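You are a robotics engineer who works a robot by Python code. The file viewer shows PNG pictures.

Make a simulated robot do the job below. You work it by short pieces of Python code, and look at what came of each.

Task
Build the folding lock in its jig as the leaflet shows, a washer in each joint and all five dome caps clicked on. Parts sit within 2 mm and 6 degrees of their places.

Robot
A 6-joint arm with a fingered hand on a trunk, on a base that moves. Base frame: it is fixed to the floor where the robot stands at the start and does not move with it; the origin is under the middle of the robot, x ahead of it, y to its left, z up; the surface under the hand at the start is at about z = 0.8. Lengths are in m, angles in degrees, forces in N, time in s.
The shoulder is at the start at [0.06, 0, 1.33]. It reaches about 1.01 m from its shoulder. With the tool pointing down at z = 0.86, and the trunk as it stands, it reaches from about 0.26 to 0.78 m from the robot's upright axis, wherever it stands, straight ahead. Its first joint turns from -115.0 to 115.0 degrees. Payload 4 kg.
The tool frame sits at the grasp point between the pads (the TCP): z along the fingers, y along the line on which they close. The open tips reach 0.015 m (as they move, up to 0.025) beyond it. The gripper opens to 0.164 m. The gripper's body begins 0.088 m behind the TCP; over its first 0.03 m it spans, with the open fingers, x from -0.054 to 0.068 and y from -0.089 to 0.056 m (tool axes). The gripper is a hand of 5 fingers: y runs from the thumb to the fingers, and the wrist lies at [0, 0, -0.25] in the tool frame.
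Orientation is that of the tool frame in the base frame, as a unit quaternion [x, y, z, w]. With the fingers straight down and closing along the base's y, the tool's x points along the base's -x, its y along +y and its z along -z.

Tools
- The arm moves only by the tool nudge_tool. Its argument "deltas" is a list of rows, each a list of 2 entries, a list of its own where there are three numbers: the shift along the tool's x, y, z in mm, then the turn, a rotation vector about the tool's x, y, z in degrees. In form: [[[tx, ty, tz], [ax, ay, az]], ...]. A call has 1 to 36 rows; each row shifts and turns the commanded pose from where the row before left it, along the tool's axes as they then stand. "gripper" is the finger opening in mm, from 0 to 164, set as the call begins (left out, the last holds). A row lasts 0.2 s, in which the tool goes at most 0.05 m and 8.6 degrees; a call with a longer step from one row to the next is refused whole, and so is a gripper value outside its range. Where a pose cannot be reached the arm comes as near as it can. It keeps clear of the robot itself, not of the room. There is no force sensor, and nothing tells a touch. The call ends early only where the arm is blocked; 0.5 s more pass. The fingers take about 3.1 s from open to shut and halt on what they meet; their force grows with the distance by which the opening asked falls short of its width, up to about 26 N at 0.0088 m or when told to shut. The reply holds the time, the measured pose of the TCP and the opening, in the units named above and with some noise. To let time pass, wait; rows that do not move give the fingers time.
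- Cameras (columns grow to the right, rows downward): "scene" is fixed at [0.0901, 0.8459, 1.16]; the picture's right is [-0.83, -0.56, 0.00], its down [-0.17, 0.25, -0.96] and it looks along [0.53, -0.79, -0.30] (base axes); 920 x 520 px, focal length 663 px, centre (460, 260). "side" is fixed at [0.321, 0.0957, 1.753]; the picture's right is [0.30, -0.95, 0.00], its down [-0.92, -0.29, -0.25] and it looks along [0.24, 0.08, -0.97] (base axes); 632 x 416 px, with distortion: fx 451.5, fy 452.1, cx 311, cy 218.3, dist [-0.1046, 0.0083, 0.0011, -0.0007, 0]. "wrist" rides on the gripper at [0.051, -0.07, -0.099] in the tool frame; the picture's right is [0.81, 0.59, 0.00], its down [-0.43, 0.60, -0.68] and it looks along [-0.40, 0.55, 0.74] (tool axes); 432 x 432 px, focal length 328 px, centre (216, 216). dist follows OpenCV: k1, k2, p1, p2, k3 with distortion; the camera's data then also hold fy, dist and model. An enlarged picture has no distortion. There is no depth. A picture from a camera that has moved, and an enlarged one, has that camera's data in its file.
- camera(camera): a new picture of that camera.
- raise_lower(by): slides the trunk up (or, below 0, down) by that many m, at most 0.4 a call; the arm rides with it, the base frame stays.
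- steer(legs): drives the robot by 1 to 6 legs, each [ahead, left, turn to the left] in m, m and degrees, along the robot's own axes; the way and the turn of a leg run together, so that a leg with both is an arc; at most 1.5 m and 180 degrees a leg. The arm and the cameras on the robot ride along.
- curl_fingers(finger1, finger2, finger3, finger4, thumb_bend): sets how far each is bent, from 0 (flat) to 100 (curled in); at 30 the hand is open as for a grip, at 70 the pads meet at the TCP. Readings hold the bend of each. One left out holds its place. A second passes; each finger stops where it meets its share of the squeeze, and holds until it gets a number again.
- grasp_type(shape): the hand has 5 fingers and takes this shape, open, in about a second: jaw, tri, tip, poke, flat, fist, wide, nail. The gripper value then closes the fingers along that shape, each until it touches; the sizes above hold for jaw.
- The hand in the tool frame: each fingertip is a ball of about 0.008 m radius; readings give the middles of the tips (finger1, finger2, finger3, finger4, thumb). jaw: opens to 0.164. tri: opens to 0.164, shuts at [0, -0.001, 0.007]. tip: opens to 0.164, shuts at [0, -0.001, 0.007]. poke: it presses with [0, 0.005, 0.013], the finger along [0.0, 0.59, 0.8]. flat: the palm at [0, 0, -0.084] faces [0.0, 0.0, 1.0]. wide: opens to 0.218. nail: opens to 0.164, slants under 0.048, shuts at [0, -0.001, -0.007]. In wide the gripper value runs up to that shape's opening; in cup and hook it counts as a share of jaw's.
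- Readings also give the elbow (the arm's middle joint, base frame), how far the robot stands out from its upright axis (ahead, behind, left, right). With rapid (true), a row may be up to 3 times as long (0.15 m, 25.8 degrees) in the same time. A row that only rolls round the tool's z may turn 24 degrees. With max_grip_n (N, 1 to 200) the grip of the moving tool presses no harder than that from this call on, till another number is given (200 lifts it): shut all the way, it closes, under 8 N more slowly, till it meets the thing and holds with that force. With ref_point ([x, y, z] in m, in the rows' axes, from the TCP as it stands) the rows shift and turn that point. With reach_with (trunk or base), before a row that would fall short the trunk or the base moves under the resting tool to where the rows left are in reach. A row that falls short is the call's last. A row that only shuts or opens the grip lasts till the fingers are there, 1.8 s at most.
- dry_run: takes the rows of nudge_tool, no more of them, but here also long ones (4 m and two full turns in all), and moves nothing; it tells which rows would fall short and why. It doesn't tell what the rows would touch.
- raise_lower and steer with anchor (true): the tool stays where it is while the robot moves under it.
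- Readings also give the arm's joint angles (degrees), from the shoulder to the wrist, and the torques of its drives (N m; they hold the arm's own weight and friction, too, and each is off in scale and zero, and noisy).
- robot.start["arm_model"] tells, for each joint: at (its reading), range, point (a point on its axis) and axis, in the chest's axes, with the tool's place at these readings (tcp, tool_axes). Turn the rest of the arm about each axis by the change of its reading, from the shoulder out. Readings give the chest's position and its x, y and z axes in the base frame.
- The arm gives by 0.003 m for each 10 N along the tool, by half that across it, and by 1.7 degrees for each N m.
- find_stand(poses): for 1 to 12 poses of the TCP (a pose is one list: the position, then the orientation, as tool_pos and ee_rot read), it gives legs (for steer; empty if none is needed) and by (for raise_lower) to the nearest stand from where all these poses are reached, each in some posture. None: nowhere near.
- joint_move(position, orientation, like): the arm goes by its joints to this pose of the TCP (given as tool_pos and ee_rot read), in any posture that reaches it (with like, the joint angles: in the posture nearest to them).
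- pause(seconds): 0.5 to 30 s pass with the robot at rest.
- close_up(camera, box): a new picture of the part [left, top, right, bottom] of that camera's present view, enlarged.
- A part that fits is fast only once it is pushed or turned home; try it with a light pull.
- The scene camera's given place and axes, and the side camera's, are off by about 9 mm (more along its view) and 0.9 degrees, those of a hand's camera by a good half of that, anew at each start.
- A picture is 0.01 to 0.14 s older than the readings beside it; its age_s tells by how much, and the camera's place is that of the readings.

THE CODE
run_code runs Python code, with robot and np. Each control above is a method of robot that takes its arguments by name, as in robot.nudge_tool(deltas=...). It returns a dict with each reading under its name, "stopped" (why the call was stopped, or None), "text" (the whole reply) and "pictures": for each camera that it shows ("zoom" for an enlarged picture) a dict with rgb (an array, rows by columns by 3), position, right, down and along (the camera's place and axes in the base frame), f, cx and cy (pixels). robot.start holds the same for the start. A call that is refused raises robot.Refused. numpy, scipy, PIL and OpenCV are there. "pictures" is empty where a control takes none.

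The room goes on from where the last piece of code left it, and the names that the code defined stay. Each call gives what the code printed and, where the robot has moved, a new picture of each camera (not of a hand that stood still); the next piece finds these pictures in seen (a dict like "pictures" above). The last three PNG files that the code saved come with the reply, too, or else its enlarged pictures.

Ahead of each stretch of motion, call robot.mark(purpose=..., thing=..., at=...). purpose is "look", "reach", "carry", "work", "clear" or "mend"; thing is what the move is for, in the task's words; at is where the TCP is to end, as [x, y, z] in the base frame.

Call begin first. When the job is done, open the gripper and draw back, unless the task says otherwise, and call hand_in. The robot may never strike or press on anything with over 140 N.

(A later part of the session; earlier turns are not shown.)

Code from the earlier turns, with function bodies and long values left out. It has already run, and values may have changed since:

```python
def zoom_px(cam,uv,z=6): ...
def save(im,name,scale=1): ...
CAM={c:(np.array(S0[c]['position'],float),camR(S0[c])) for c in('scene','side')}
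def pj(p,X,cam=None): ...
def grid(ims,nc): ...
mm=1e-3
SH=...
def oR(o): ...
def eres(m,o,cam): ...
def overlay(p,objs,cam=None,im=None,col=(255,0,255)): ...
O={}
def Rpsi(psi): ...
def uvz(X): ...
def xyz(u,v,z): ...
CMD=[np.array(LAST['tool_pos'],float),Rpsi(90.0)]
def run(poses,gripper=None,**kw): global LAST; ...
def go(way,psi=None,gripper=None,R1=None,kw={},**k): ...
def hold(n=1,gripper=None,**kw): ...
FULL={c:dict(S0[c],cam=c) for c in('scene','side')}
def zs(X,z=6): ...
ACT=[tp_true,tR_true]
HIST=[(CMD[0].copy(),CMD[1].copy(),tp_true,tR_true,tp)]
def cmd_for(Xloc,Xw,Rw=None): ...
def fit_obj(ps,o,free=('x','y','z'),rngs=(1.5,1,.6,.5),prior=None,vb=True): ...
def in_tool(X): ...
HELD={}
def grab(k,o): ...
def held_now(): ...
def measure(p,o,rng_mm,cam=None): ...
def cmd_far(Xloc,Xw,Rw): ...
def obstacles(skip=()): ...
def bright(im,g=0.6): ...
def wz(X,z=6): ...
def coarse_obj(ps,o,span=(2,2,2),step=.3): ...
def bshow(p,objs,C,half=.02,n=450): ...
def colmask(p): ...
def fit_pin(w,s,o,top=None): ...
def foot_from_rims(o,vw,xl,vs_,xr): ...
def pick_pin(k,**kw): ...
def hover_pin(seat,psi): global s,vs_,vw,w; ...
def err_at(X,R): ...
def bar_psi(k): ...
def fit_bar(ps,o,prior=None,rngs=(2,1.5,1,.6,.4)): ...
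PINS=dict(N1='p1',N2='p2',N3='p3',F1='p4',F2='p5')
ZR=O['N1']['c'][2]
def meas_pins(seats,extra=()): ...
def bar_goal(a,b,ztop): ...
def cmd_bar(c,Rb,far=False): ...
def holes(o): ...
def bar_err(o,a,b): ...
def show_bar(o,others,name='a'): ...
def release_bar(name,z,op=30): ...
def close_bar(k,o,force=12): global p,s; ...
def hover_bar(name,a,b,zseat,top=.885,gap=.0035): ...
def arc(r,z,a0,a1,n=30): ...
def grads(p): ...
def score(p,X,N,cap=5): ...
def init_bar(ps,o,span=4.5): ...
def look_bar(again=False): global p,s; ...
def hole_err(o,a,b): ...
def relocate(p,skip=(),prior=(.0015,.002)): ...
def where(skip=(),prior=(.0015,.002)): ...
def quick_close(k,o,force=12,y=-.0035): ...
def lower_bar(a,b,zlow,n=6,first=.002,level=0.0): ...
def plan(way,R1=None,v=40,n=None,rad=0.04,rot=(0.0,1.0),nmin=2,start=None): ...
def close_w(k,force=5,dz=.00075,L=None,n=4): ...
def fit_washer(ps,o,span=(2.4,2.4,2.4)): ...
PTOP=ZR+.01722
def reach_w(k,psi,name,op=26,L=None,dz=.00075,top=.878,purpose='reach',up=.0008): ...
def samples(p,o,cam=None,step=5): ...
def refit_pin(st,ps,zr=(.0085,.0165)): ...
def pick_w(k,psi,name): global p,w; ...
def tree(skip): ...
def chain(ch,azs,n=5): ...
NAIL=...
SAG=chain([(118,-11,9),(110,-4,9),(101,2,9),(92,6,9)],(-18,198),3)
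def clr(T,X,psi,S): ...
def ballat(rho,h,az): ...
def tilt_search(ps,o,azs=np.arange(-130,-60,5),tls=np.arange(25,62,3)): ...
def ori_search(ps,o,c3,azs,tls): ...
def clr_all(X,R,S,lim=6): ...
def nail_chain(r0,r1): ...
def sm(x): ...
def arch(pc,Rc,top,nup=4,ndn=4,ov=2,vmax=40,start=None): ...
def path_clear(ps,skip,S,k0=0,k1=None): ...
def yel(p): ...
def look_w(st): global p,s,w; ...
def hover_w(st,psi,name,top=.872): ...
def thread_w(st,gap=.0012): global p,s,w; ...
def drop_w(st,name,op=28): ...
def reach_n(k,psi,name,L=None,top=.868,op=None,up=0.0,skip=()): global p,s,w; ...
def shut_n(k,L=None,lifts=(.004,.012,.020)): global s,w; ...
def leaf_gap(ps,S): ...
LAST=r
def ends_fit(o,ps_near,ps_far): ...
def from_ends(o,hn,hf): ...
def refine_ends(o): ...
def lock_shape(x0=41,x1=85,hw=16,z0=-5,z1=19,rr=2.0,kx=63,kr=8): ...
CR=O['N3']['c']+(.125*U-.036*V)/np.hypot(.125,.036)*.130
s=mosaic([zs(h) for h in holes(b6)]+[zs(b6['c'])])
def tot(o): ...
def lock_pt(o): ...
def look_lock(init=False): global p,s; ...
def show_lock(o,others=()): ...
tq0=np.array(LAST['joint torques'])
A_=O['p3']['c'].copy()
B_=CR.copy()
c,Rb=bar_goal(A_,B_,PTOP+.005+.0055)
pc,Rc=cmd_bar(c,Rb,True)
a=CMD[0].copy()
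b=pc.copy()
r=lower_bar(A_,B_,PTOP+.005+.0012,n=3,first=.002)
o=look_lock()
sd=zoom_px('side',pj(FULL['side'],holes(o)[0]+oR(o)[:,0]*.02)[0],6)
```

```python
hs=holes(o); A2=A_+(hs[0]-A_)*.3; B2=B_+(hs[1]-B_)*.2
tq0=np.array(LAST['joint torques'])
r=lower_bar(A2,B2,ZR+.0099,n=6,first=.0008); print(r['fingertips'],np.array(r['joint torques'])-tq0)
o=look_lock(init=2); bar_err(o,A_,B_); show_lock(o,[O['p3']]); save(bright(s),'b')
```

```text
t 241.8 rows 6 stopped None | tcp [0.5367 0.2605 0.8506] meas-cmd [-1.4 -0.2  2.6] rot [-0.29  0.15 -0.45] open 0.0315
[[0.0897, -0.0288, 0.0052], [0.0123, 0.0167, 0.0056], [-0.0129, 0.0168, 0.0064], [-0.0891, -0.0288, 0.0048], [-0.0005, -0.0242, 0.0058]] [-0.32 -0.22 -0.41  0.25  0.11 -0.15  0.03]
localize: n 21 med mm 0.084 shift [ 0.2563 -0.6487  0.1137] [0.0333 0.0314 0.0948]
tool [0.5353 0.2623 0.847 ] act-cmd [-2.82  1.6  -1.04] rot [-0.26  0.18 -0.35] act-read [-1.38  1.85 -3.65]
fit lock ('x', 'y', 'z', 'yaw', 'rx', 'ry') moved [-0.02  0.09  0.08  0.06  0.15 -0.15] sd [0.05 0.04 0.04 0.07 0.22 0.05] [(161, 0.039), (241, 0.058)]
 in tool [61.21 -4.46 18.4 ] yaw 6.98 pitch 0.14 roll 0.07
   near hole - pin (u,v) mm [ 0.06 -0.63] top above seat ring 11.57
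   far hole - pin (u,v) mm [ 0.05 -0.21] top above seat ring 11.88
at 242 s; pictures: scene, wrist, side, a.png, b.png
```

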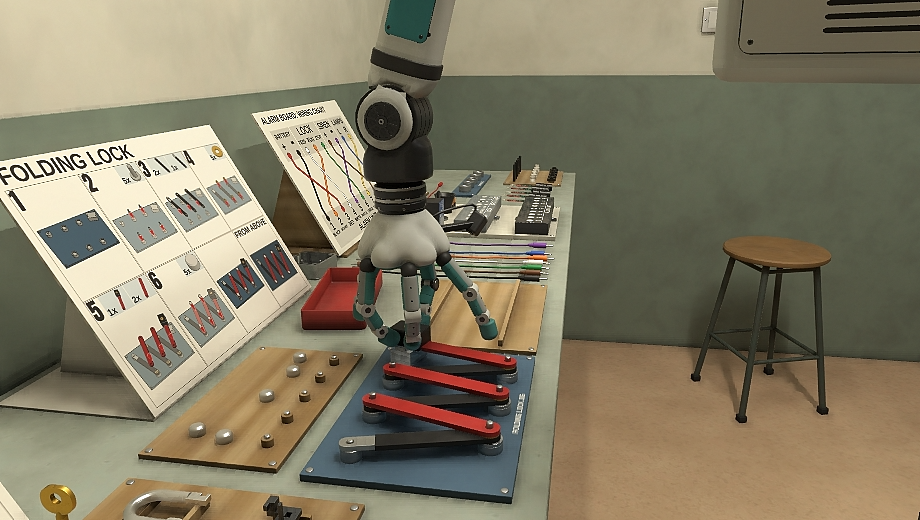

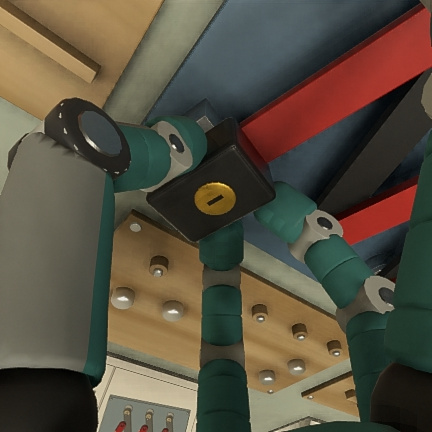

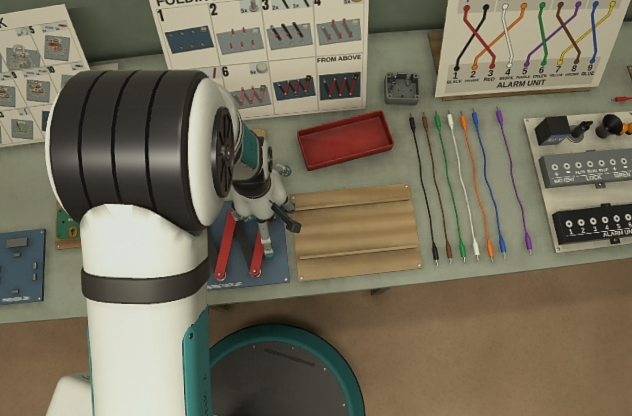

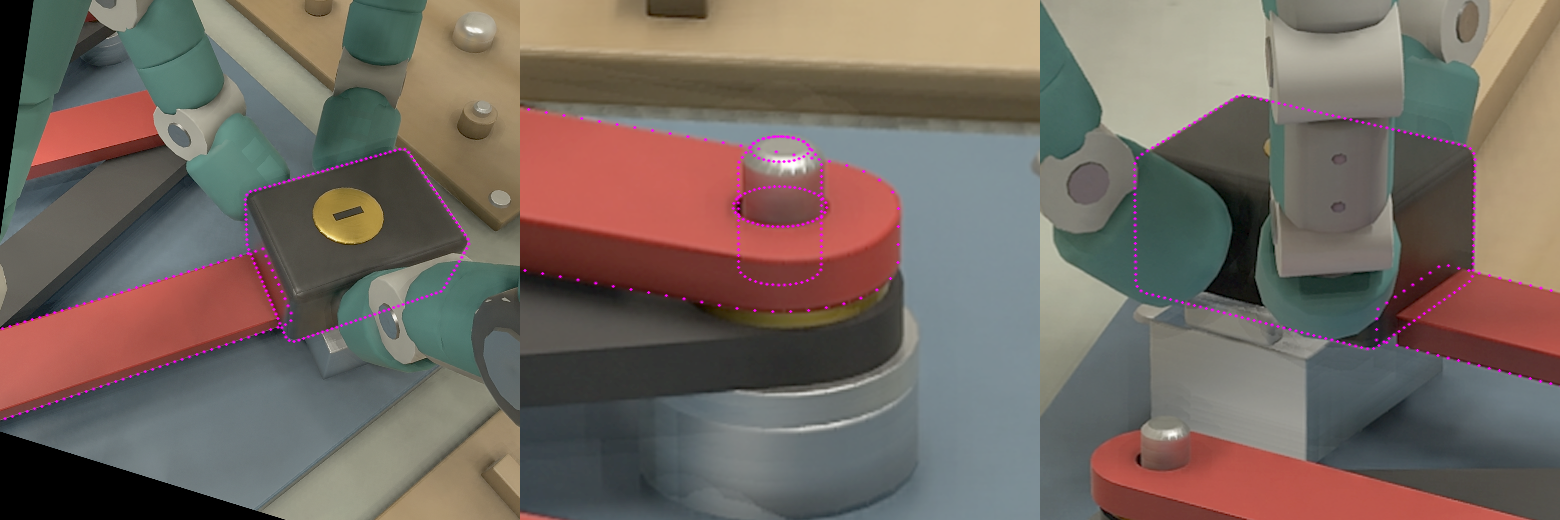

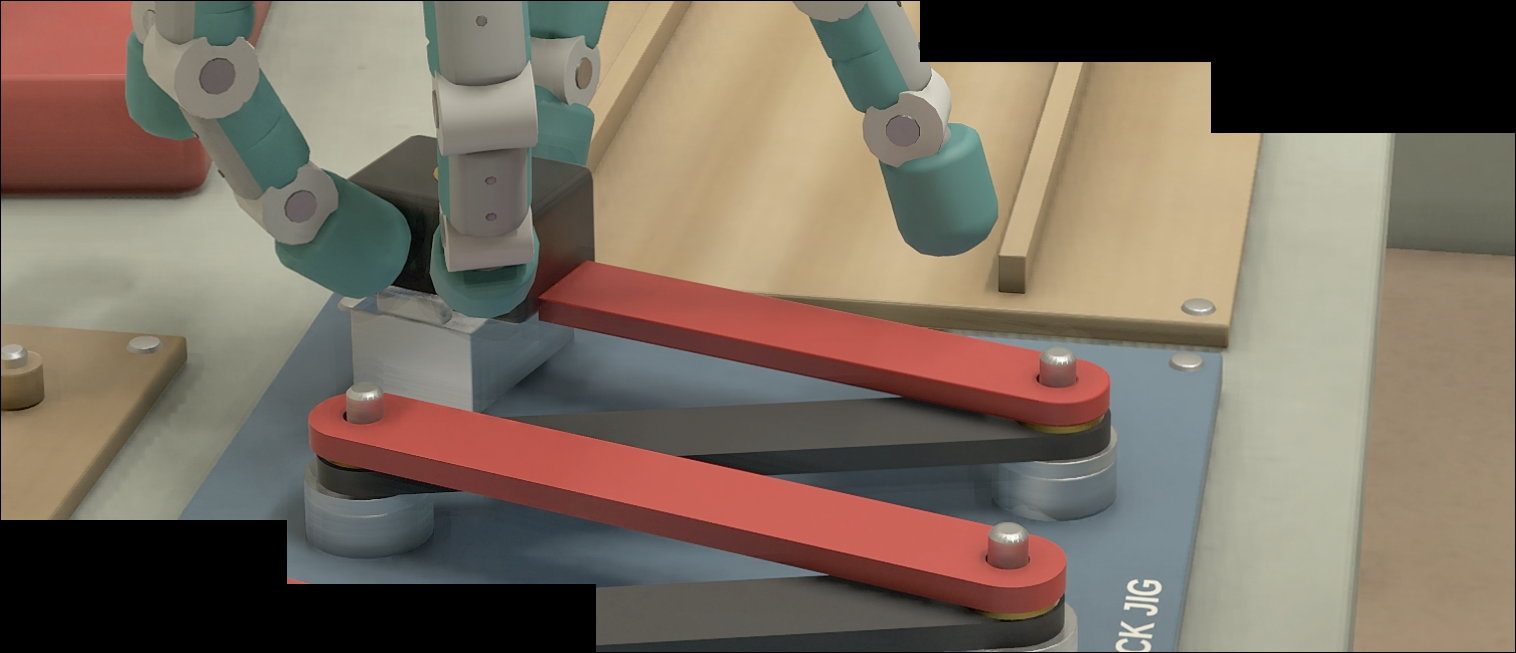

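```python
robot.mark(purpose='clear',thing='lock bar',at=CMD[0].round(4).tolist())
r=hold(1,gripper=44); print(r['fingertips'])
o=look_lock(); bar_err(o,A_,B_); O['b6'].update(o); O['b6']['held']=False; HELD.clear(); show_lock(o,[O['p3']])
_obs0=obstacles
def obstacles(skip=()):
    D=_obs0(tuple(skip)+('b6',)); o=O['b6']
    if 'b6' not in skip:
        L=np.array([(x,y,0) for x in np.arange(-75,43,3) for y in(-10,-5,0,5,10)])*mm; D['b6']=L@oR(o).T+o['c']
    L=np.array([(x,y,z) for x in np.linspace(42,86,12) for y in np.linspace(-16,16,9) for z in(0,6,12,19)])*mm; D['body']=L@oR(o).T+o['c']
    return D
CZ=ZR+.0115
def okleaf(X,psi): return leaf_gap([(X,Rpsi(psi))],np.vstack([NAIL,SAG]))
def sc(X,skip,rng,dz=0):
    T=tree(skip); return {ps_:(round(float(min(clr(T,X,ps_,NAIL)[0],okleaf(X,ps_)))),round(float(clr(T,X-[0,0,dz],ps_,SAG)[0]))) for ps_ in rng}
for k in('c1','c2','c3','c4','c5'): print(k,sc(O[k]['c']-[0,0,.001],(k,),range(-40,140,5)))
for st,bs in(('N1',('b3',)),('N2',('b5',)),('N3',('b6',)),('F1',('b3',)),('F2',('b5',))):
    print(st,sc(np.r_[O[st]['c'][:2],CZ-.0007],(PINS[st],)+bs,range(-40,140,5),dz=.002))
```

```text
t 244.0 rows 1 stopped None | tcp [0.5388 0.2609 0.8493] meas-cmd [0.7 0.2 1.3] rot [-0.4   0.02 -0.45] open 0.0435
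[[0.111, -0.0358, -0.0095], [0.0183, 0.0232, 0.0071], [-0.0179, 0.0238, 0.0058], [-0.1108, -0.0357, -0.0086], [-0.0003, -0.0299, 0.0071]]
localize: n 25 med mm 0.114 shift [ 0.3549 -0.5241 -0.039 ] [0.11   0.1571 0.0126]
tool [0.535  0.2625 0.8461] act-cmd [-3.17  1.72 -1.9 ] rot [-0.29  0.18 -0.43] act-read [-3.82  1.57 -3.21]
fit lock ('x', 'y', 'z', 'yaw', 'rx', 'ry') moved [ 0.29 -0.21  0.82  0.22  0.15 -0.  ] sd [0.05 0.05 0.04 0.07 0.23 0.05] [(188, 0.097), (231, 0.052)]
 in tool [60.97 -4.72 17.57] yaw 7.12 pitch 0.15 roll 0.19
   near hole - pin (u,v) mm [-0.06 -0.77] top above seat ring 11.53
   far hole - pin (u,v) mm [ 0.02 -0.04] top above seat ring 11.88
c1 {-40: (9, 11), -35: (7, 6), -30: (5, 0), -25: (3, -2), -20: (0, -2), -15: (-2, 1), -10: (-4, 1), -5: (-7, -8), 0: (-7, -7), 5: (-9, 0), 10: (-9, -1), 15: (-9, -3), 20: (-8, -2), 25: (-7, -2), 30: (-5, -2), 35: (-3, -2), 40: (-2, -2), 45: (1, 2), 50: (4, 8), 55: (6, 18), 60: (8, 15), 65: (7, 7), 70: (-1, 0), 75: (-8, -7), 80: (-16, -7), 85: (-22, -4), 90: (-28, 1), 95: (-34, 3), 100: (-39, 7), 105: (-43, 12), 110: (-47, 5), 115: (-50, -1), 120: (-52, -3), 125: (0, -2), 130: (-2, 2), 135: (-4, -1)}
c2 {-40: (-6, 14), -35: (-8, 16), -30: (-9, 11), -25: (-9, 8), -20: (-9, 10), -15: (-8, 14), -10: (-6, 5), -5: (-4, -2), 0: (-4, -2), 5: (-4, -2), 10: (-4, -6), 15: (-4, -8), 20: (-5, -4), 25: (-5, -2), 30: (-6, 0), 35: (-7, -2), 40: (-8, -2), 45: (-9, 0), 50: (-9, 4), 55: (-8, 11), 60: (-7, 18), 65: (-5, 25), 70: (-3, 25), 75: (-1, 16), 80: (1, 8), 85: (1, 1), 90: (-3, -3), 95: (-6, -5), 100: (-10, -8), 105: (-15, -8), 110: (-18, -7), 115: (-21, -2), 120: (4, 7), 125: (10, 10), 130: (12, 16), 135: (9, 15)}
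c3 {-40: (5, 13), -35: (4, 5), -30: (0, 1), -25: (1, -2), -20: (2, -3), -15: (2, -2), -10: (4, 3), -5: (6, 0), 0: (7, -2), 5: (4, -2), 10: (1, -1), 15: (-2, -8), 20: (-4, -8), 25: (-5, -2), 30: (-6, -6), 35: (-6, -4), 40: (-4, -6), 45: (-2, -7), 50: (0, -3), 55: (3, 4), 60: (6, 12), 65: (8, 20), 70: (8, 14), 75: (5, 5), 80: (-3, -2), 85: (-6, -5), 90: (-4, -3), 95: (-2, -2), 100: (-7, -6), 105: (-12, -7), 110: (-15, -7), 115: (-18, -7), 120: (-20, -8), 125: (-21, -8), 130: (-22, -8), 135: (-22, -8)}
c4 {-40: (-3, 10), -35: (-5, 12), -30: (-6, 7), -25: (-7, 6), -20: (-8, 7), -15: (-8, 8), -10: (-7, 9), -5: (-6, 13), 0: (-6, 11), 5: (-7, 11), 10: (-8, 14), 15: (-6, 4), 20: (-5, -5), 25: (-4, -7), 30: (-1, -7), 35: (2, 2), 40: (5, 12), 45: (6, 13), 50: (3, 16), 55: (1, 14), 60: (-1, 11), 65: (-1, 12), 70: (-1, 17), 75: (0, 12), 80: (2, 2), 85: (-6, -5), 90: (-4, -5), 95: (-6, -5), 100: (-4, -3), 105: (-8, -7), 110: (-12, -8), 115: (-14, -7), 120: (-16, -7), 125: (-18, -7), 130: (-18, -7), 135: (-18, -7)}
c5 {-40: (-6, 6), -35: (-3, 7), -30: (-1, 7), -25: (2, 9), -20: (4, 14), -15: (6, 20), -10: (8, 12), -5: (7, 4), 0: (4, -3), 5: (1, -7), 10: (-2, -6), 15: (-3, -2), 20: (-5, 5), 25: (-5, -3), 30: (-4, -8), 35: (-2, -7), 40: (-4, 0), 45: (-5, 6), 50: (-5, 6), 55: (-5, 6), 60: (-4, 6), 65: (-1, 8), 70: (-4, 5), 75: (-6, 2), 80: (-7, 4), 85: (-8, 7), 90: (-8, 1), 95: (-7, -5), 100: (-10, -8), 105: (-15, -7), 110: (-18, -8), 115: (-21, -8), 120: (-23, -6), 125: (-24, -6), 130: (-25, -7), 135: (-25, -7)}
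N1 {-40: (4, 26), -35: (4, 33), -30: (4, 40), -25: (4, 46), -20: (4, 51), -15: (4, 56), -10: (4, 51), -5: (4, 45), 0: (4, 39), 5: (4, 33), 10: (4, 27), 15: (4, 21), 20: (4, 15), 25: (4, 9), 30: (4, 4), 35: (4, 0), 40: (4, 0), 45: (4, 0), 50: (4, 1), 55: (4, -1), 60: (4, -3), 65: (4, -6), 70: (2, -7), 75: (1, -7), 80: (1, -7), 85: (1, -6), 90: (4, -7), 95: (4, -7), 100: (4, -7), 105: (4, -8), 110: (4, -7), 115: (2, -3), 120: (4, 3), 125: (4, 11), 130: (4, 8), 135: (4, 0)}
N2 {-40: (4, -1), -35: (4, -6), -30: (4, -7), -25: (4, -7), -20: (4, -8), -15: (4, -8), -10: (4, -6), -5: (4, -4), 0: (4, -1), 5: (4, 0), 10: (4, 1), 15: (4, 4), 20: (4, 8), 25: (4, 9), 30: (4, 2), 35: (4, -2), 40: (4, 0), 45: (4, 0), 50: (4, 0), 55: (4, -1), 60: (4, -3), 65: (4, -7), 70: (1, -7), 75: (1, -8), 80: (1, -7), 85: (1, -6), 90: (4, -8), 95: (4, -8), 100: (4, -8), 105: (4, -8), 110: (4, -7), 115: (1, -3), 120: (4, 4), 125: (4, 11), 130: (4, 8), 135: (4, 1)}
N3 {-40: (4, 0), -35: (4, -5), -30: (4, -7), -25: (4, -7), -20: (4, -7), -15: (4, -7), -10: (4, -6), -5: (4, -5), 0: (4, -2), 5: (4, 0), 10: (4, 1), 15: (4, 3), 20: (4, 6), 25: (4, 12), 30: (4, 19), 35: (4, 26), 40: (4, 32), 45: (4, 38), 50: (4, 45), 55: (4, 50), 60: (4, 56), 65: (4, 62), 70: (4, 56), 75: (4, 48), 80: (4, 39), 85: (4, 30), 90: (4, 20), 95: (4, 11), 100: (3, 2), 105: (-5, -6), 110: (-6, -7), 115: (-7, -8), 120: (-7, -6), 125: (-4, -5), 130: (4, 3), 135: (4, 0)}
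F1 {-40: (4, -7), -35: (1, -7), -30: (1, -8), -25: (1, -7), -20: (2, -8), -15: (4, -6), -10: (4, -3), -5: (4, 0), 0: (4, -4), 5: (4, -8), 10: (4, -8), 15: (4, -7), 20: (4, -6), 25: (4, -6), 30: (-1, -6), 35: (-3, -3), 40: (0, 0), 45: (2, -3), 50: (4, -6), 55: (4, -8), 60: (4, -7), 65: (4, -7), 70: (4, -8), 75: (3, -7), 80: (1, -2), 85: (4, 4), 90: (4, 6), 95: (4, 6), 100: (4, -2), 105: (3, -8), 110: (1, -8), 115: (1, -7), 120: (1, -7), 125: (2, -7), 130: (4, -5), 135: (4, -2)}
F2 {-40: (-4, -7), -35: (-3, -8), -30: (-3, -8), -25: (-2, -7), -20: (-1, -7), -15: (0, -6), -10: (2, -3), -5: (4, -1), 0: (4, -2), 5: (4, 0), 10: (4, 1), 15: (4, 0), 20: (4, -2), 25: (4, -4), 30: (4, -7), 35: (1, -7), 40: (1, -7), 45: (1, -7), 50: (1, -7), 55: (4, -8), 60: (4, -8), 65: (4, -8), 70: (4, -7), 75: (3, -7), 80: (1, -2), 85: (0, 5), 90: (-3, 10), 95: (-4, 4), 100: (-4, -1), 105: (-3, -8), 110: (-3, -7), 115: (-3, -8), 120: (-2, -7), 125: (-1, -7), 130: (1, -6), 135: (3, -2)}
at 244 s; pictures: scene, wrist, side, a.png
```

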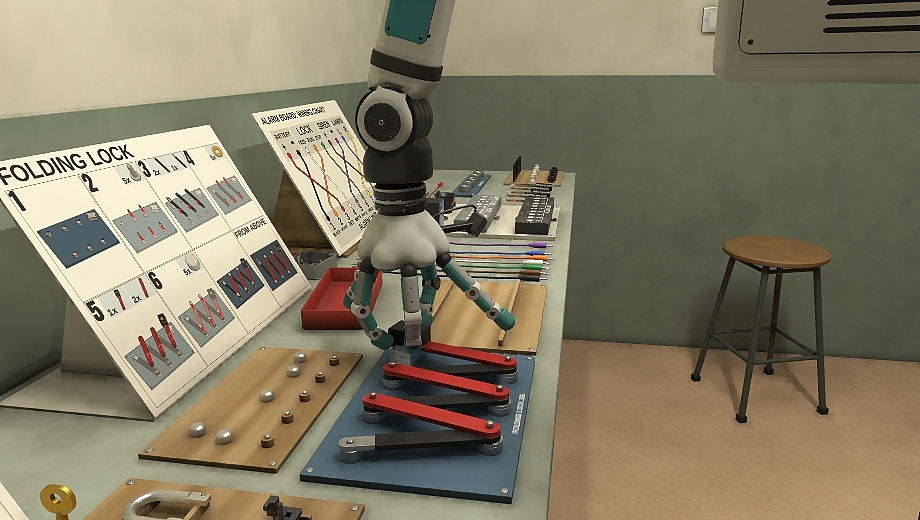

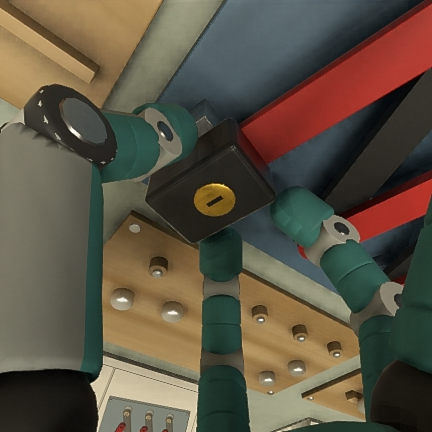

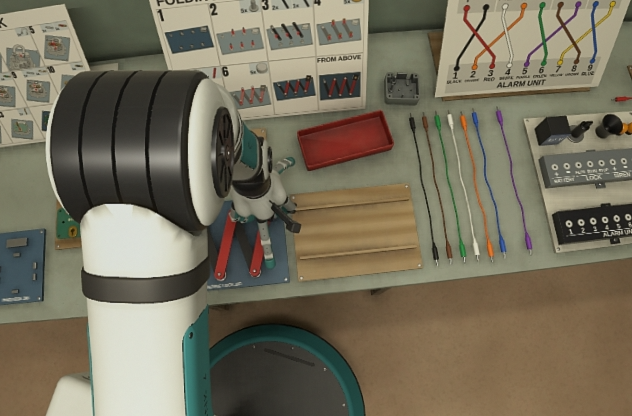

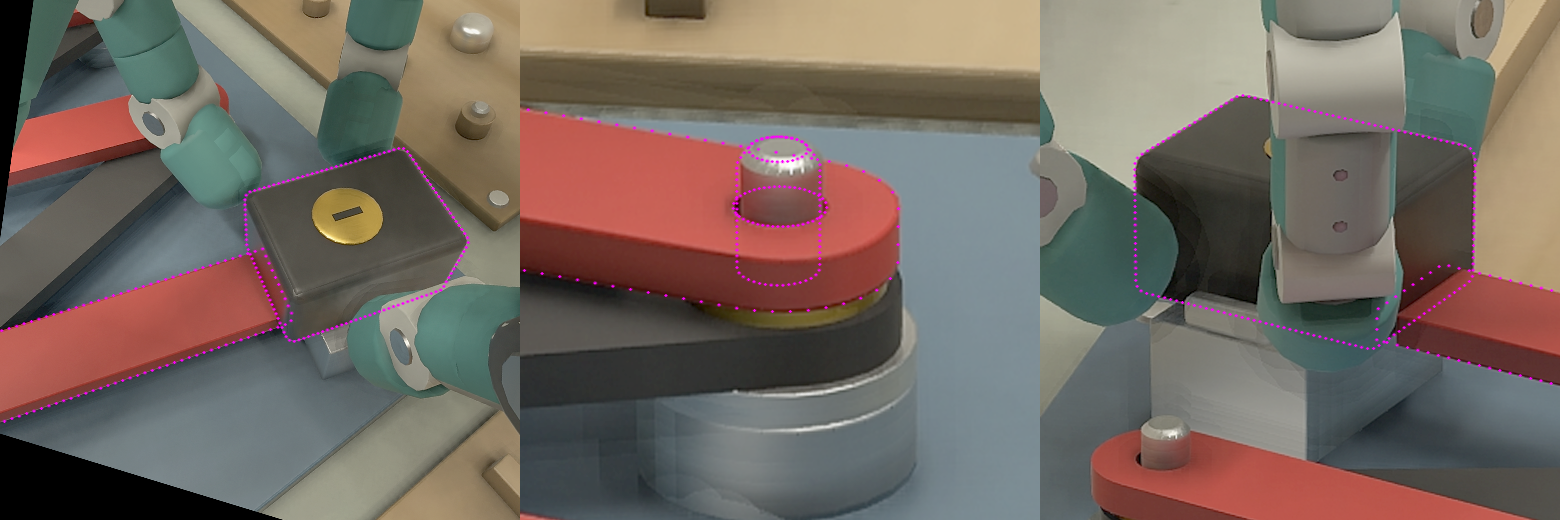

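```python
C_L=np.array([0.0,-.0008,-.0009])
k='c3'; pc,Rc=cmd_far(C_L,O[k]['c']+[0,0,.013],Rpsi(63))
robot.mark(purpose='reach',thing='dome cap',at=(pc-[0,0,.013]).round(4).tolist())
a=CMD[0].copy(); a[2]=.886; dxy=(pc-a)*[1,1,0]; dxy/=np.linalg.norm(dxy)
r=go([a,a+dxy*.015],rad=.015,n=4)
r=robot.grasp_type(shape='nail'); LAST=r; print(r['stopped'],r['fingertips'])
b=pc.copy(); b[2]=.875
ps=plan([b,pc],Rc,n=17,rad=.03,rot=(0.0,.7)); print(np.round([q[0][2] for q in ps],3),leaf_gap(ps,NAIL))
r=run(ps,27,max_grip_n=12); print(r['fingertips'])
p=where(); w=wz(O[k]['c']+[0,0,.005],5); s=zs(O[k]['c']); o=fit_obj([colmask(w),colmask(s)],O[k],free=('x','y'),rngs=(1,.6,.4))
print(in_tool(o['c'])*1e3); save(grid([bshow(q,ob,o['c']+[0,0,.004],n=480,half=.016) for ob in([o],[]) for q in(w,s)],4),'a')
```

```text
t 245.3 rows 4 stopped None | tcp [0.5425 0.2727 0.8864] meas-cmd [-2.2 -1.6  0.4] rot [-0.4   0.02 -0.45] open 0.043
None [[0.1122, -0.0351, -0.0109], [0.0521, 0.071, 0.0067], [-0.0518, 0.071, 0.0065], [-0.1127, -0.0363, -0.0109], [0.0003, -0.0884, 0.0071]]
[0.886 0.886 0.885 0.884 0.883 0.882 0.881 0.88  0.878 0.877 0.872 0.86  0.846 0.835 0.826 0.821 0.819] 41.5
t 249.9 rows 17 stopped None | tcp [0.6134 0.4171 0.8204] meas-cmd [-0.9 -1.8  1.2] rot [-0.17  0.12 -0.38] open 0.0271
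[[0.1122, -0.0351, -0.0109], [0.0136, 0.0178, -0.0078], [-0.0121, 0.017, -0.0065], [-0.1124, -0.0367, -0.0107], [0.0004, -0.0212, -0.0075]]
localize: n 8 med mm 0.064 shift [ 0.0361 -0.3744 -0.0656] [0.0322 0.0699 0.0971]
tool [0.6121 0.4199 0.8176] act-cmd [-2.18  1.02 -1.54] rot [-0.13  0.19 -0.28] act-read [-1.28  2.78 -2.77]
fit cap ('x', 'y') moved [0.32 0.04] sd [0.04 0.04] [(60, 0.189), (43, 0.176)]
[ 1.3107  0.1495 12.7154]
at 250 s; pictures: scene, wrist, side, a.png
```

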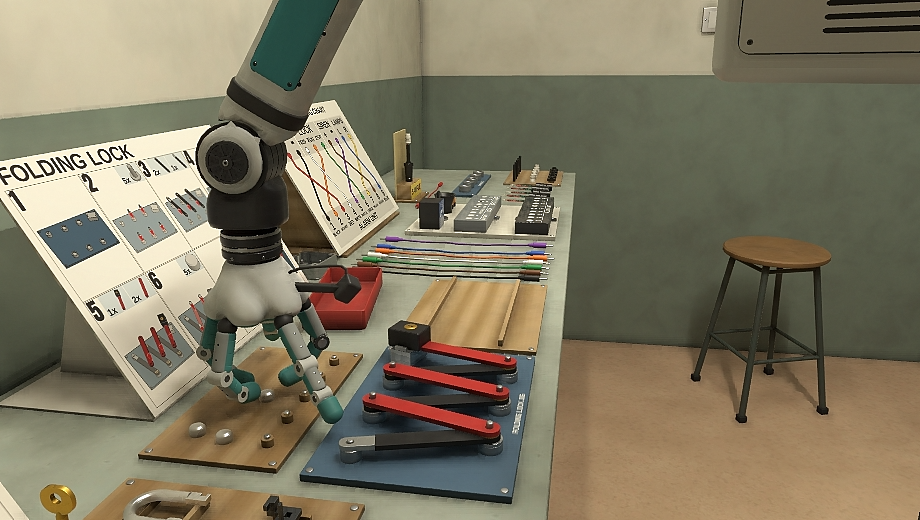

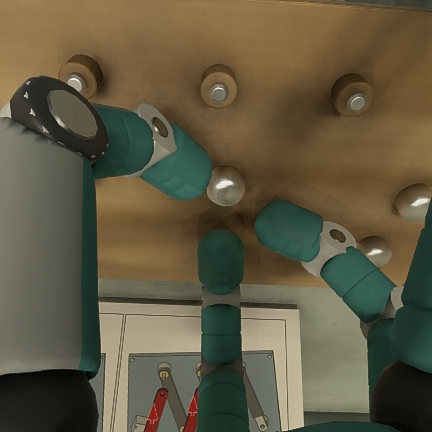

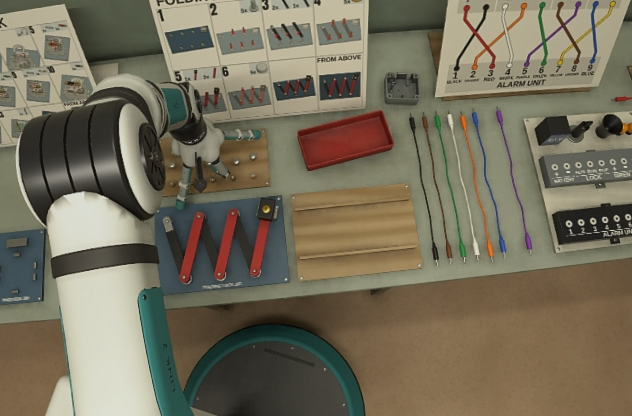

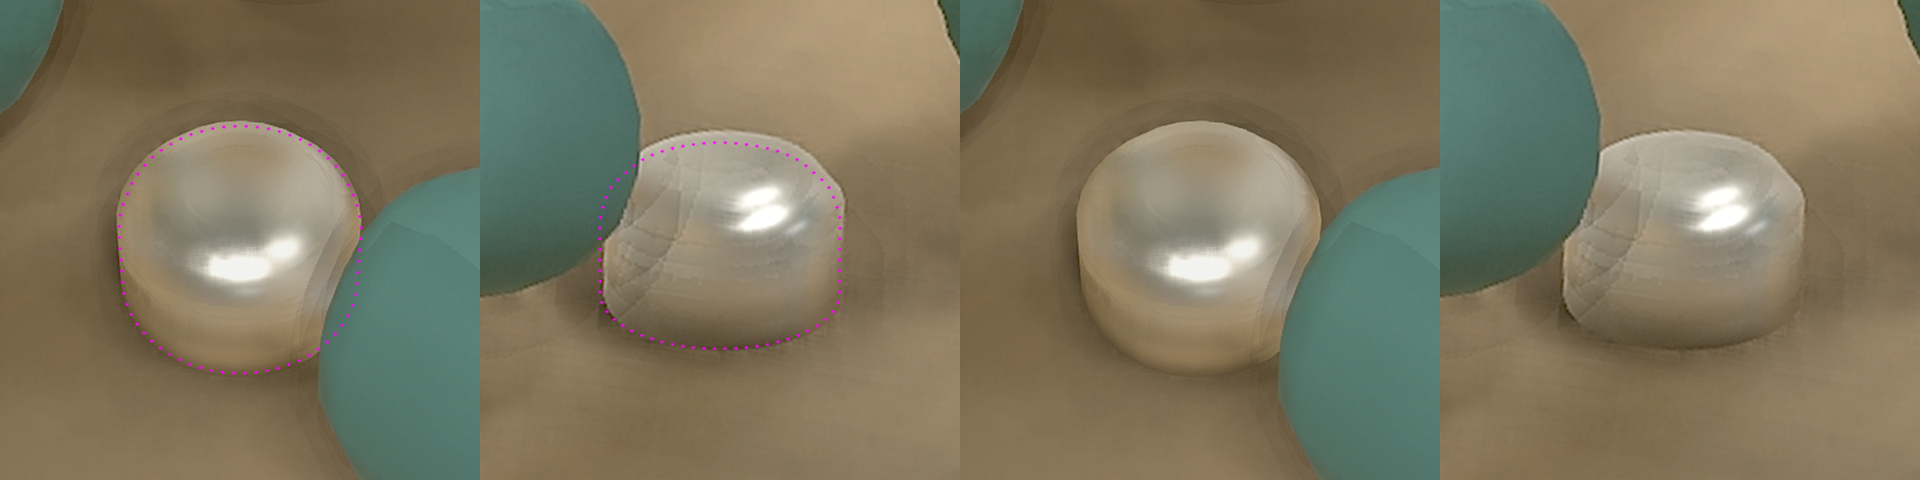

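```python
def cap_shape(R=8,h1=7.5,h2=3,n=2.0):
    an=np.radians(np.arange(0,360,5)); prof=[(R,0),(R,h1)]+[(R*f,h1+h2*(1-f**n)**(1/n if n==2 else 1/n)) for f in(.95,.85,.7,.5,.25)]
    return [('hull',np.vstack([np.c_[r_*np.cos(an),r_*np.sin(an),0*an+z_] for r_,z_ in prof])*mm)]
w6=wz(O['c3']['c']+[0,0,.005],6); ps_=[colmask(w6),colmask(s)]; res_=[]
for R_ in(7.9,8.0,8.1):
  for h1 in(6,6.5,7,7.5,8):
    for h2 in(2,2.5,3,3.5,4):
      for n_ in(1.5,2.0):
        SH['cap']=cap_shape(R_,h1,h2,n_); oo=fit_obj(ps_,o,free=('x','y'),rngs=(.6,.4),vb=False)
        M=[measure(q,oo,.5) for q in ps_]; e=np.concatenate([np.abs(eres(m,oo,CAM[m['p']['cam']]))/m['ppm'] for m in M])
        res_.append((round(float(np.mean(np.minimum(e,.3))),4),len(e),R_,h1,h2,n_,oo['c']))
res_.sort(key=lambda t:t[0]-t[1]*.0003); print([t[:6] for t in res_[:6]])
SH['cap']=cap_shape(*res_[0][2:6]); o=dict(o,c=res_[0][6]); print((o['c']-O['c3']['c'])*1e3)
save(grid([bshow(q,[o],o['c']+[0,0,.004],n=600,half=.014) for q in(w6,s)],2),'a')
```

```text
[(0.0843, 107, 8.0, 7, 2, 1.5), (0.0897, 109, 8.0, 6.5, 4, 2.0), (0.0922, 111, 8.0, 7, 2, 2.0), (0.0927, 109, 8.0, 7, 2.5, 1.5), (0.0958, 110, 8.0, 7, 4, 1.5), (0.0971, 111, 8.0, 7, 3, 1.5)]
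[ 0.0592 -0.0257  0.    ]
at 250 s; pictures: a.png
```

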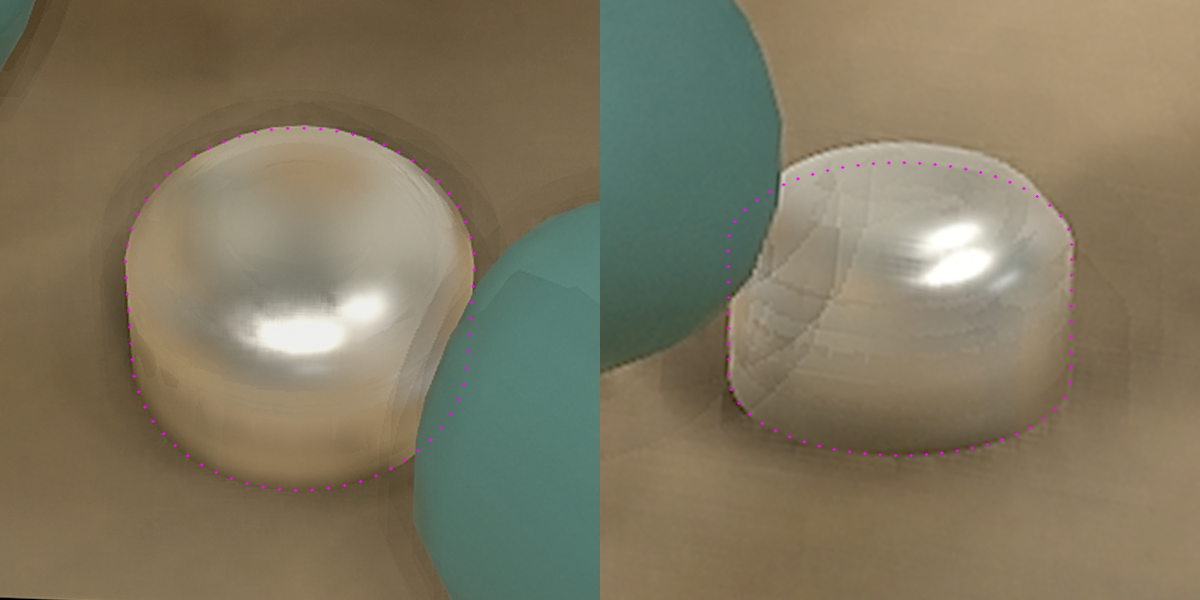

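```python
def cap_shape(h1=7,r2=5.7,h2=9.4,h3=10.3,R=8):
    an=np.radians(np.arange(0,360,5)); prof=[(R,0),(R,h1),(r2,h2),(.5,h3)]
    return [('hull',np.vstack([np.c_[r_*np.cos(an),r_*np.sin(an),0*an+z_] for r_,z_ in prof])*mm)]
res_=[]
for h1 in(6.75,7,7.25):
  for r2 in(5,5.5,6,6.5):
    for h2 in(8.75,9,9.25,9.5,9.75,10):
        SH['cap']=cap_shape(h1,r2,h2,h2+.8); M=[measure(q,o,.6) for q in ps_]; e=np.concatenate([np.abs(eres(m,o,CAM[m['p']['cam']]))/m['ppm'] for m in M])
        res_.append((round(float(np.mean(np.minimum(e,.4))),4),len(e),h1,r2,h2,h2+.8))
res_.sort(key=lambda t:t[0]-t[1]*.0003); print(res_[:6])
SH['cap']=cap_shape(*res_[0][2:6]); o=fit_obj(ps_,o,free=('x','y'),rngs=(.6,.4)); O['c3']['c']=o['c']
save(grid([bshow(q,[o],o['c']+[0,0,.004],n=600,half=.014) for q in(w6,s)],2),'a')
```

```text
[(0.0768, 113, 6.75, 6.5, 9, 9.8), (0.0791, 113, 7, 6.5, 9, 9.8), (0.0903, 112, 7, 6, 9.25, 10.05), (0.0907, 111, 6.75, 6, 9.25, 10.05), (0.0964, 112, 7, 5.5, 9.5, 10.3), (0.0969, 113, 6.75, 6, 9.5, 10.3)]
fit cap ('x', 'y') moved [-0.04 -0.01] sd [0.03 0.03] [(60, 0.039), (49, 0.031)]
at 250 s; pictures: a.png
```

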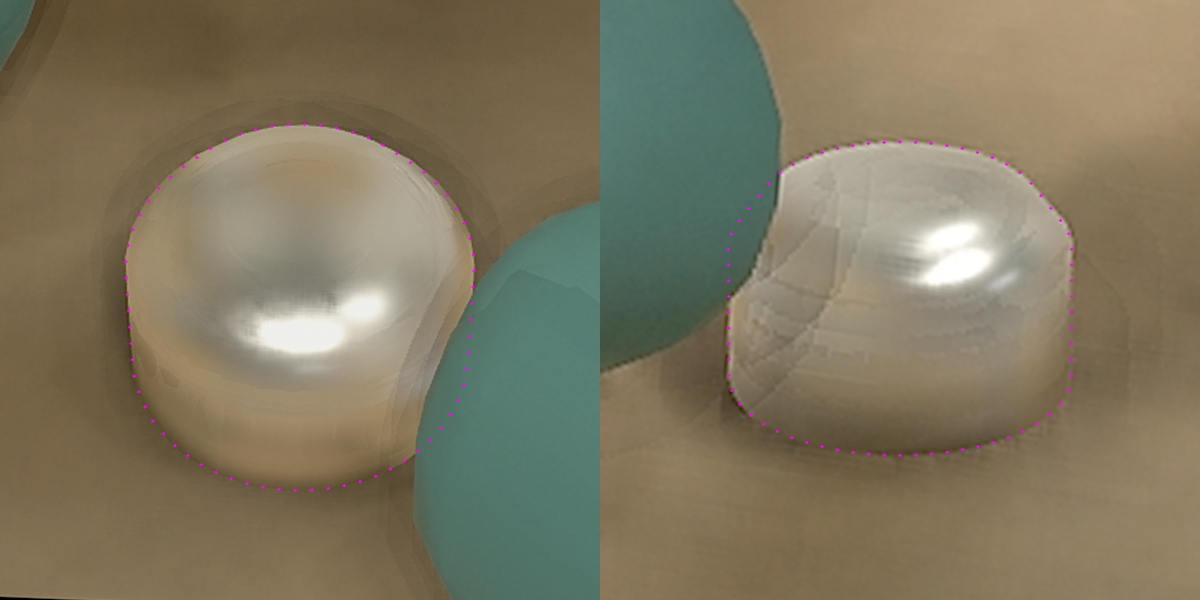

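```python
C_L=np.array([0.0,-.0007,.0002])
def down_c(k,L=None):
    global p
    L=C_L if L is None else L
    pc,Rc=cmd_for(L,O[k]['c']); mid=pc.copy(); mid[2]=CMD[0][2]-.002
    ps=plan([mid],n=1); ps+=plan([pc],n=3,start=ps[-1]); r=run(ps); p=where(); L2=in_tool(O[k]['c']); print('in tool',L2*1e3,r['fingertips']); return L2
def shut_c(k,L=None,force=8,lifts=(.004,.012,.020)):
    global w,s
    L=C_L if L is None else L
    pc,Rc=cmd_for(L,O[k]['c']); d=pc-CMD[0]
    if np.linalg.norm(d[:2])<.001: pc[:2]=CMD[0][:2]
    if abs(d[2])<.0005: pc[2]=CMD[0][2]
    r=run([(pc,CMD[1].copy())]*3,0,max_grip_n=force); print(r['fingertips'],r['joint torques'])
    w0=zoom_px('wrist',(222,210),5)
    c0=CMD[0].copy(); r=run([(c0+[0,0,z],CMD[1].copy()) for z in lifts]); print(r['fingertips'])
    O[k]['held']=True; HELD.clear(); HELD.update(k=k,L=L.copy(),R=ACT[1].T)
    return [bright(w0)]+look_c()
def look_c(st=None,span=(1.5,1.5,1.5)):
    global p,s,w
    p=where(); o=held_now(); s=zs(o['c']+[0,0,.003]); w=wz(o['c']+[0,0,.002],5); ps_=[colmask(w),colmask(s)]
    o=coarse_obj(ps_,o,span=span,step=.3); o=fit_obj(ps_,o,free=('x','y','z','rx','ry'),rngs=(.8,.6,.4,.3),prior=dict(x=.001,y=.001,z=.001,rx=.05,ry=.05))
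    grab(HELD['k'],o); ob=[o]; msg=''
    if st: pin=O[PINS[st]]; ob.append(pin); msg=f"to pin xy {np.round((o['c']-pin['c'])[:2]*1e3,2)} over pin top {(o['c'][2]-PTOP)*1e3:.2f} over bar {(o['c'][2]-CZ)*1e3:.2f}"
    print(' cap in tool',np.round(HELD['L']*1e3,2),'tilt',np.round(np.degrees([o['rx'],o['ry']]),1),msg)
    return [bshow(w,ob,o['c']+[0,0,.001],n=432,half=.018),bshow(s,ob,o['c']+[0,0,.001],n=432,half=.018),bshow(s,[],o['c']+[0,0,.001],n=432,half=.03)]
L=down_c('c3'); assert np.linalg.norm(L-C_L)<.002
save(grid(shut_c('c3'),4),'a')
```

```text
t 251.1 rows 4 stopped None | tcp [0.6129 0.419  0.8057] meas-cmd [-0.3 -1.1 -1. ] rot [-0.17  0.12 -0.38] open 0.0271
localize: n 9 med mm 0.047 shift [ 0.1824  0.1024 -0.2174] [-0.0433  0.0388  0.032 ]
tool [0.6111 0.4215 0.8044] act-cmd [-2.1   1.36 -2.28] rot [-0.21  0.16 -0.35] act-read [-1.76  2.47 -1.32]
in tool [-0.0838 -1.0374 -0.5323] [[0.1122, -0.0351, -0.0109], [0.0136, 0.0178, -0.0078], [-0.0121, 0.017, -0.0065], [-0.1124, -0.0367, -0.0107], [0.0004, -0.0212, -0.0075]]
t 252.2 rows 3 stopped None | tcp [0.613  0.4181 0.808 ] meas-cmd [-0.2 -2.   0.6] rot [-0.17  0.12 -0.38] open 0.0123
[[0.1111, -0.0362, -0.0092], [0.0096, 0.0122, -0.0082], [-0.0082, 0.0113, -0.0078], [-0.1125, -0.0356, -0.0101], [0.0008, -0.013, -0.008]] [-0.5, -25.77, 0.94, -5.91, 0.04, 0.01, 0.03]
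t 253.3 rows 3 stopped None | tcp [0.6137 0.4182 0.8273] meas-cmd [ 0.5 -1.9 -0.1] rot [ 0.06  0.07 -0.16] open 0.0112
[[0.0997, -0.0322, -0.0001], [0.0091, 0.0114, -0.0085], [-0.0082, 0.0113, -0.0078], [-0.1022, -0.033, -0.0021], [0.0007, -0.0125, -0.0073]]
localize: n 6 med mm 0.048 shift [-0.2423 -0.1462 -0.112 ] [ 0.0408  0.0258 -0.1155]
tool [0.6118 0.4211 0.8252] act-cmd [-1.44  0.94 -2.22] rot [ 0.1   0.09 -0.27] act-read [-1.9   2.86 -2.14]
fit cap ('x', 'y', 'z', 'rx', 'ry') moved [ 0.36  0.5   0.11  3.91 -3.42] sd [0.06 0.06 0.05 0.94 0.65] [(20, 0.054), (29, 0.064)]
 cap in tool [0.98 0.03 0.99] tilt [ 4.2 -3.5]
at 253 s; pictures: scene, wrist, side, a.png
```

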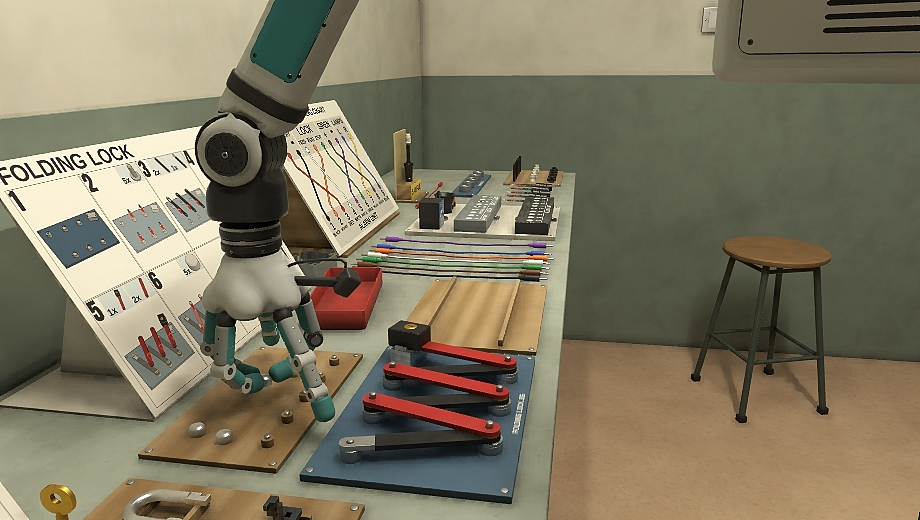

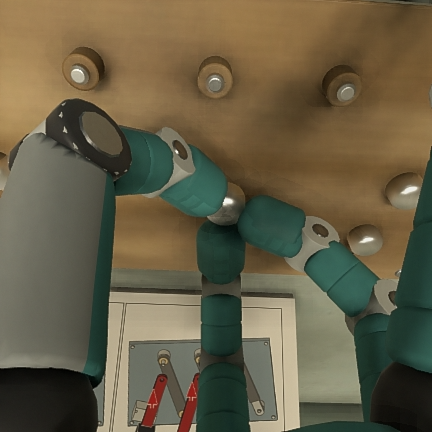

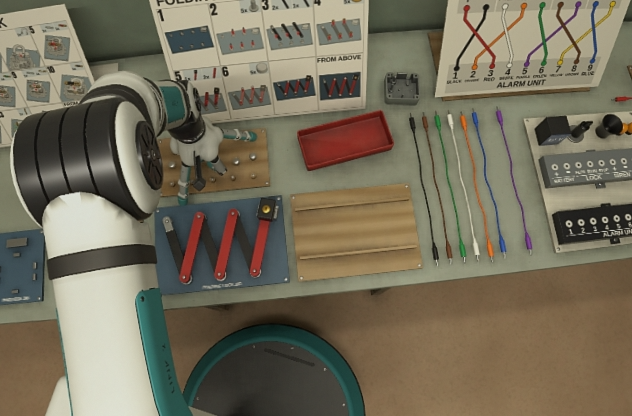

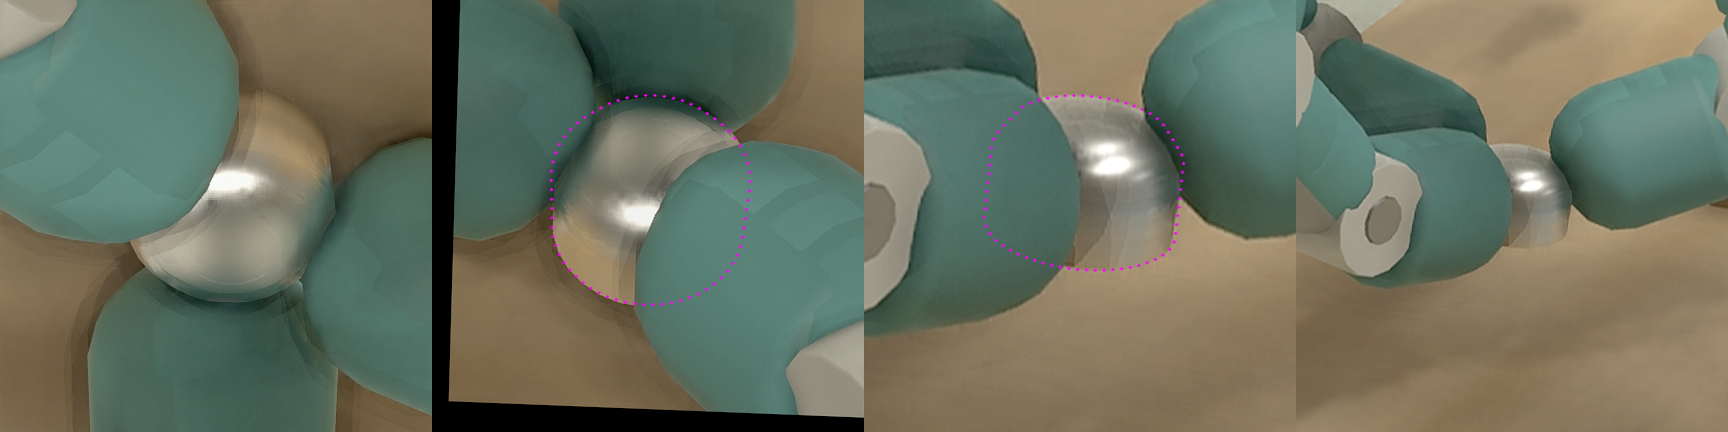

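```python
def hover_c(st,psi,top=.874,gap=.003):
    pin=O[PINS[st]]['c']; pc,Rc=cmd_far(HELD['L'],np.r_[pin[:2],PTOP+gap],Rpsi(psi))
    robot.mark(purpose='carry',thing='dome cap',at=(pc-[0,0,gap+.0057]).round(4).tolist())
    a=CMD[0].copy(); a[2]=top; b=pc.copy(); b[2]=top
    ps=plan([a,b,pc],Rc,rad=.025,rot=(.1,.92),v=38); sk=(HELD['k'],PINS[st]); print('path',path_clear(ps,sk,SAG),path_clear(ps,sk,NAIL),leaf_gap(ps,NAIL))
    assert path_clear(ps,sk,SAG,1)[0]>1.5 and path_clear(ps,sk,NAIL,1)[0]>1.5 and leaf_gap(ps,NAIL)>2
    r=run(ps); print(r['fingertips']); return look_c(st)
meas_pins(['N3'])
pin=O['p3']['c']; pc,Rc=cmd_far(HELD['L'],np.r_[pin[:2],PTOP+.003],Rpsi(50))
for top in(.874,.88,.886):
    a=CMD[0].copy(); a[2]=top; b=pc.copy(); b[2]=top; ps=plan([a,b,pc],Rc,rad=.025,rot=(.1,.92),v=38); print(top,path_clear(ps,('c3','p3'),SAG),path_clear(ps,('c3','p3'),NAIL))
save(grid(hover_c('N3',50,top=.88),3),'a')
```

```text
N3 [-0.34 -0.41 -2.76]
0.874 (np.float64(7.1), 'body') (np.float64(7.1), 'b6')
0.88 (np.float64(13.1), 'body') (np.float64(7.1), 'b6')
0.886 (np.float64(18.7), 'c5') (np.float64(7.1), 'b6')
path (np.float64(13.1), 'body') (np.float64(7.1), 'b6') 48.1
t 256.6 rows 14 stopped None | tcp [0.4132 0.2392 0.8431] meas-cmd [-1.2 -0.5  1.7] rot [ 0.09  0.15 -0.16] open 0.0104
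[[0.0901, -0.0291, 0.004], [0.0083, 0.0108, -0.0074], [-0.0079, 0.0117, -0.0076], [-0.0916, -0.0307, 0.0055], [0.0006, -0.0121, -0.0077]]
localize: n 26 med mm 0.108 shift [-0.1486 -0.3883  0.8172] [ 0.1162  0.1679 -0.032 ]
tool [0.4114 0.241  0.8399] act-cmd [-3.    1.27 -1.48] rot [ 0.2   0.32 -0.2 ] act-read [-1.84  1.78 -3.18]
fit cap ('x', 'y', 'z', 'rx', 'ry') moved [ 0.09  0.1  -0.08  3.01 -1.  ] sd [0.08 0.06 0.04 0.89 1.04] [(29, 0.079), (13, 0.09)]
 cap in tool [ 0.69 -1.56  2.57] tilt [ 6.5 -5.1] to pin xy [-0.03 -1.6 ] over pin top 1.29 over bar 7.01
at 257 s; pictures: scene, wrist, side, a.png
```

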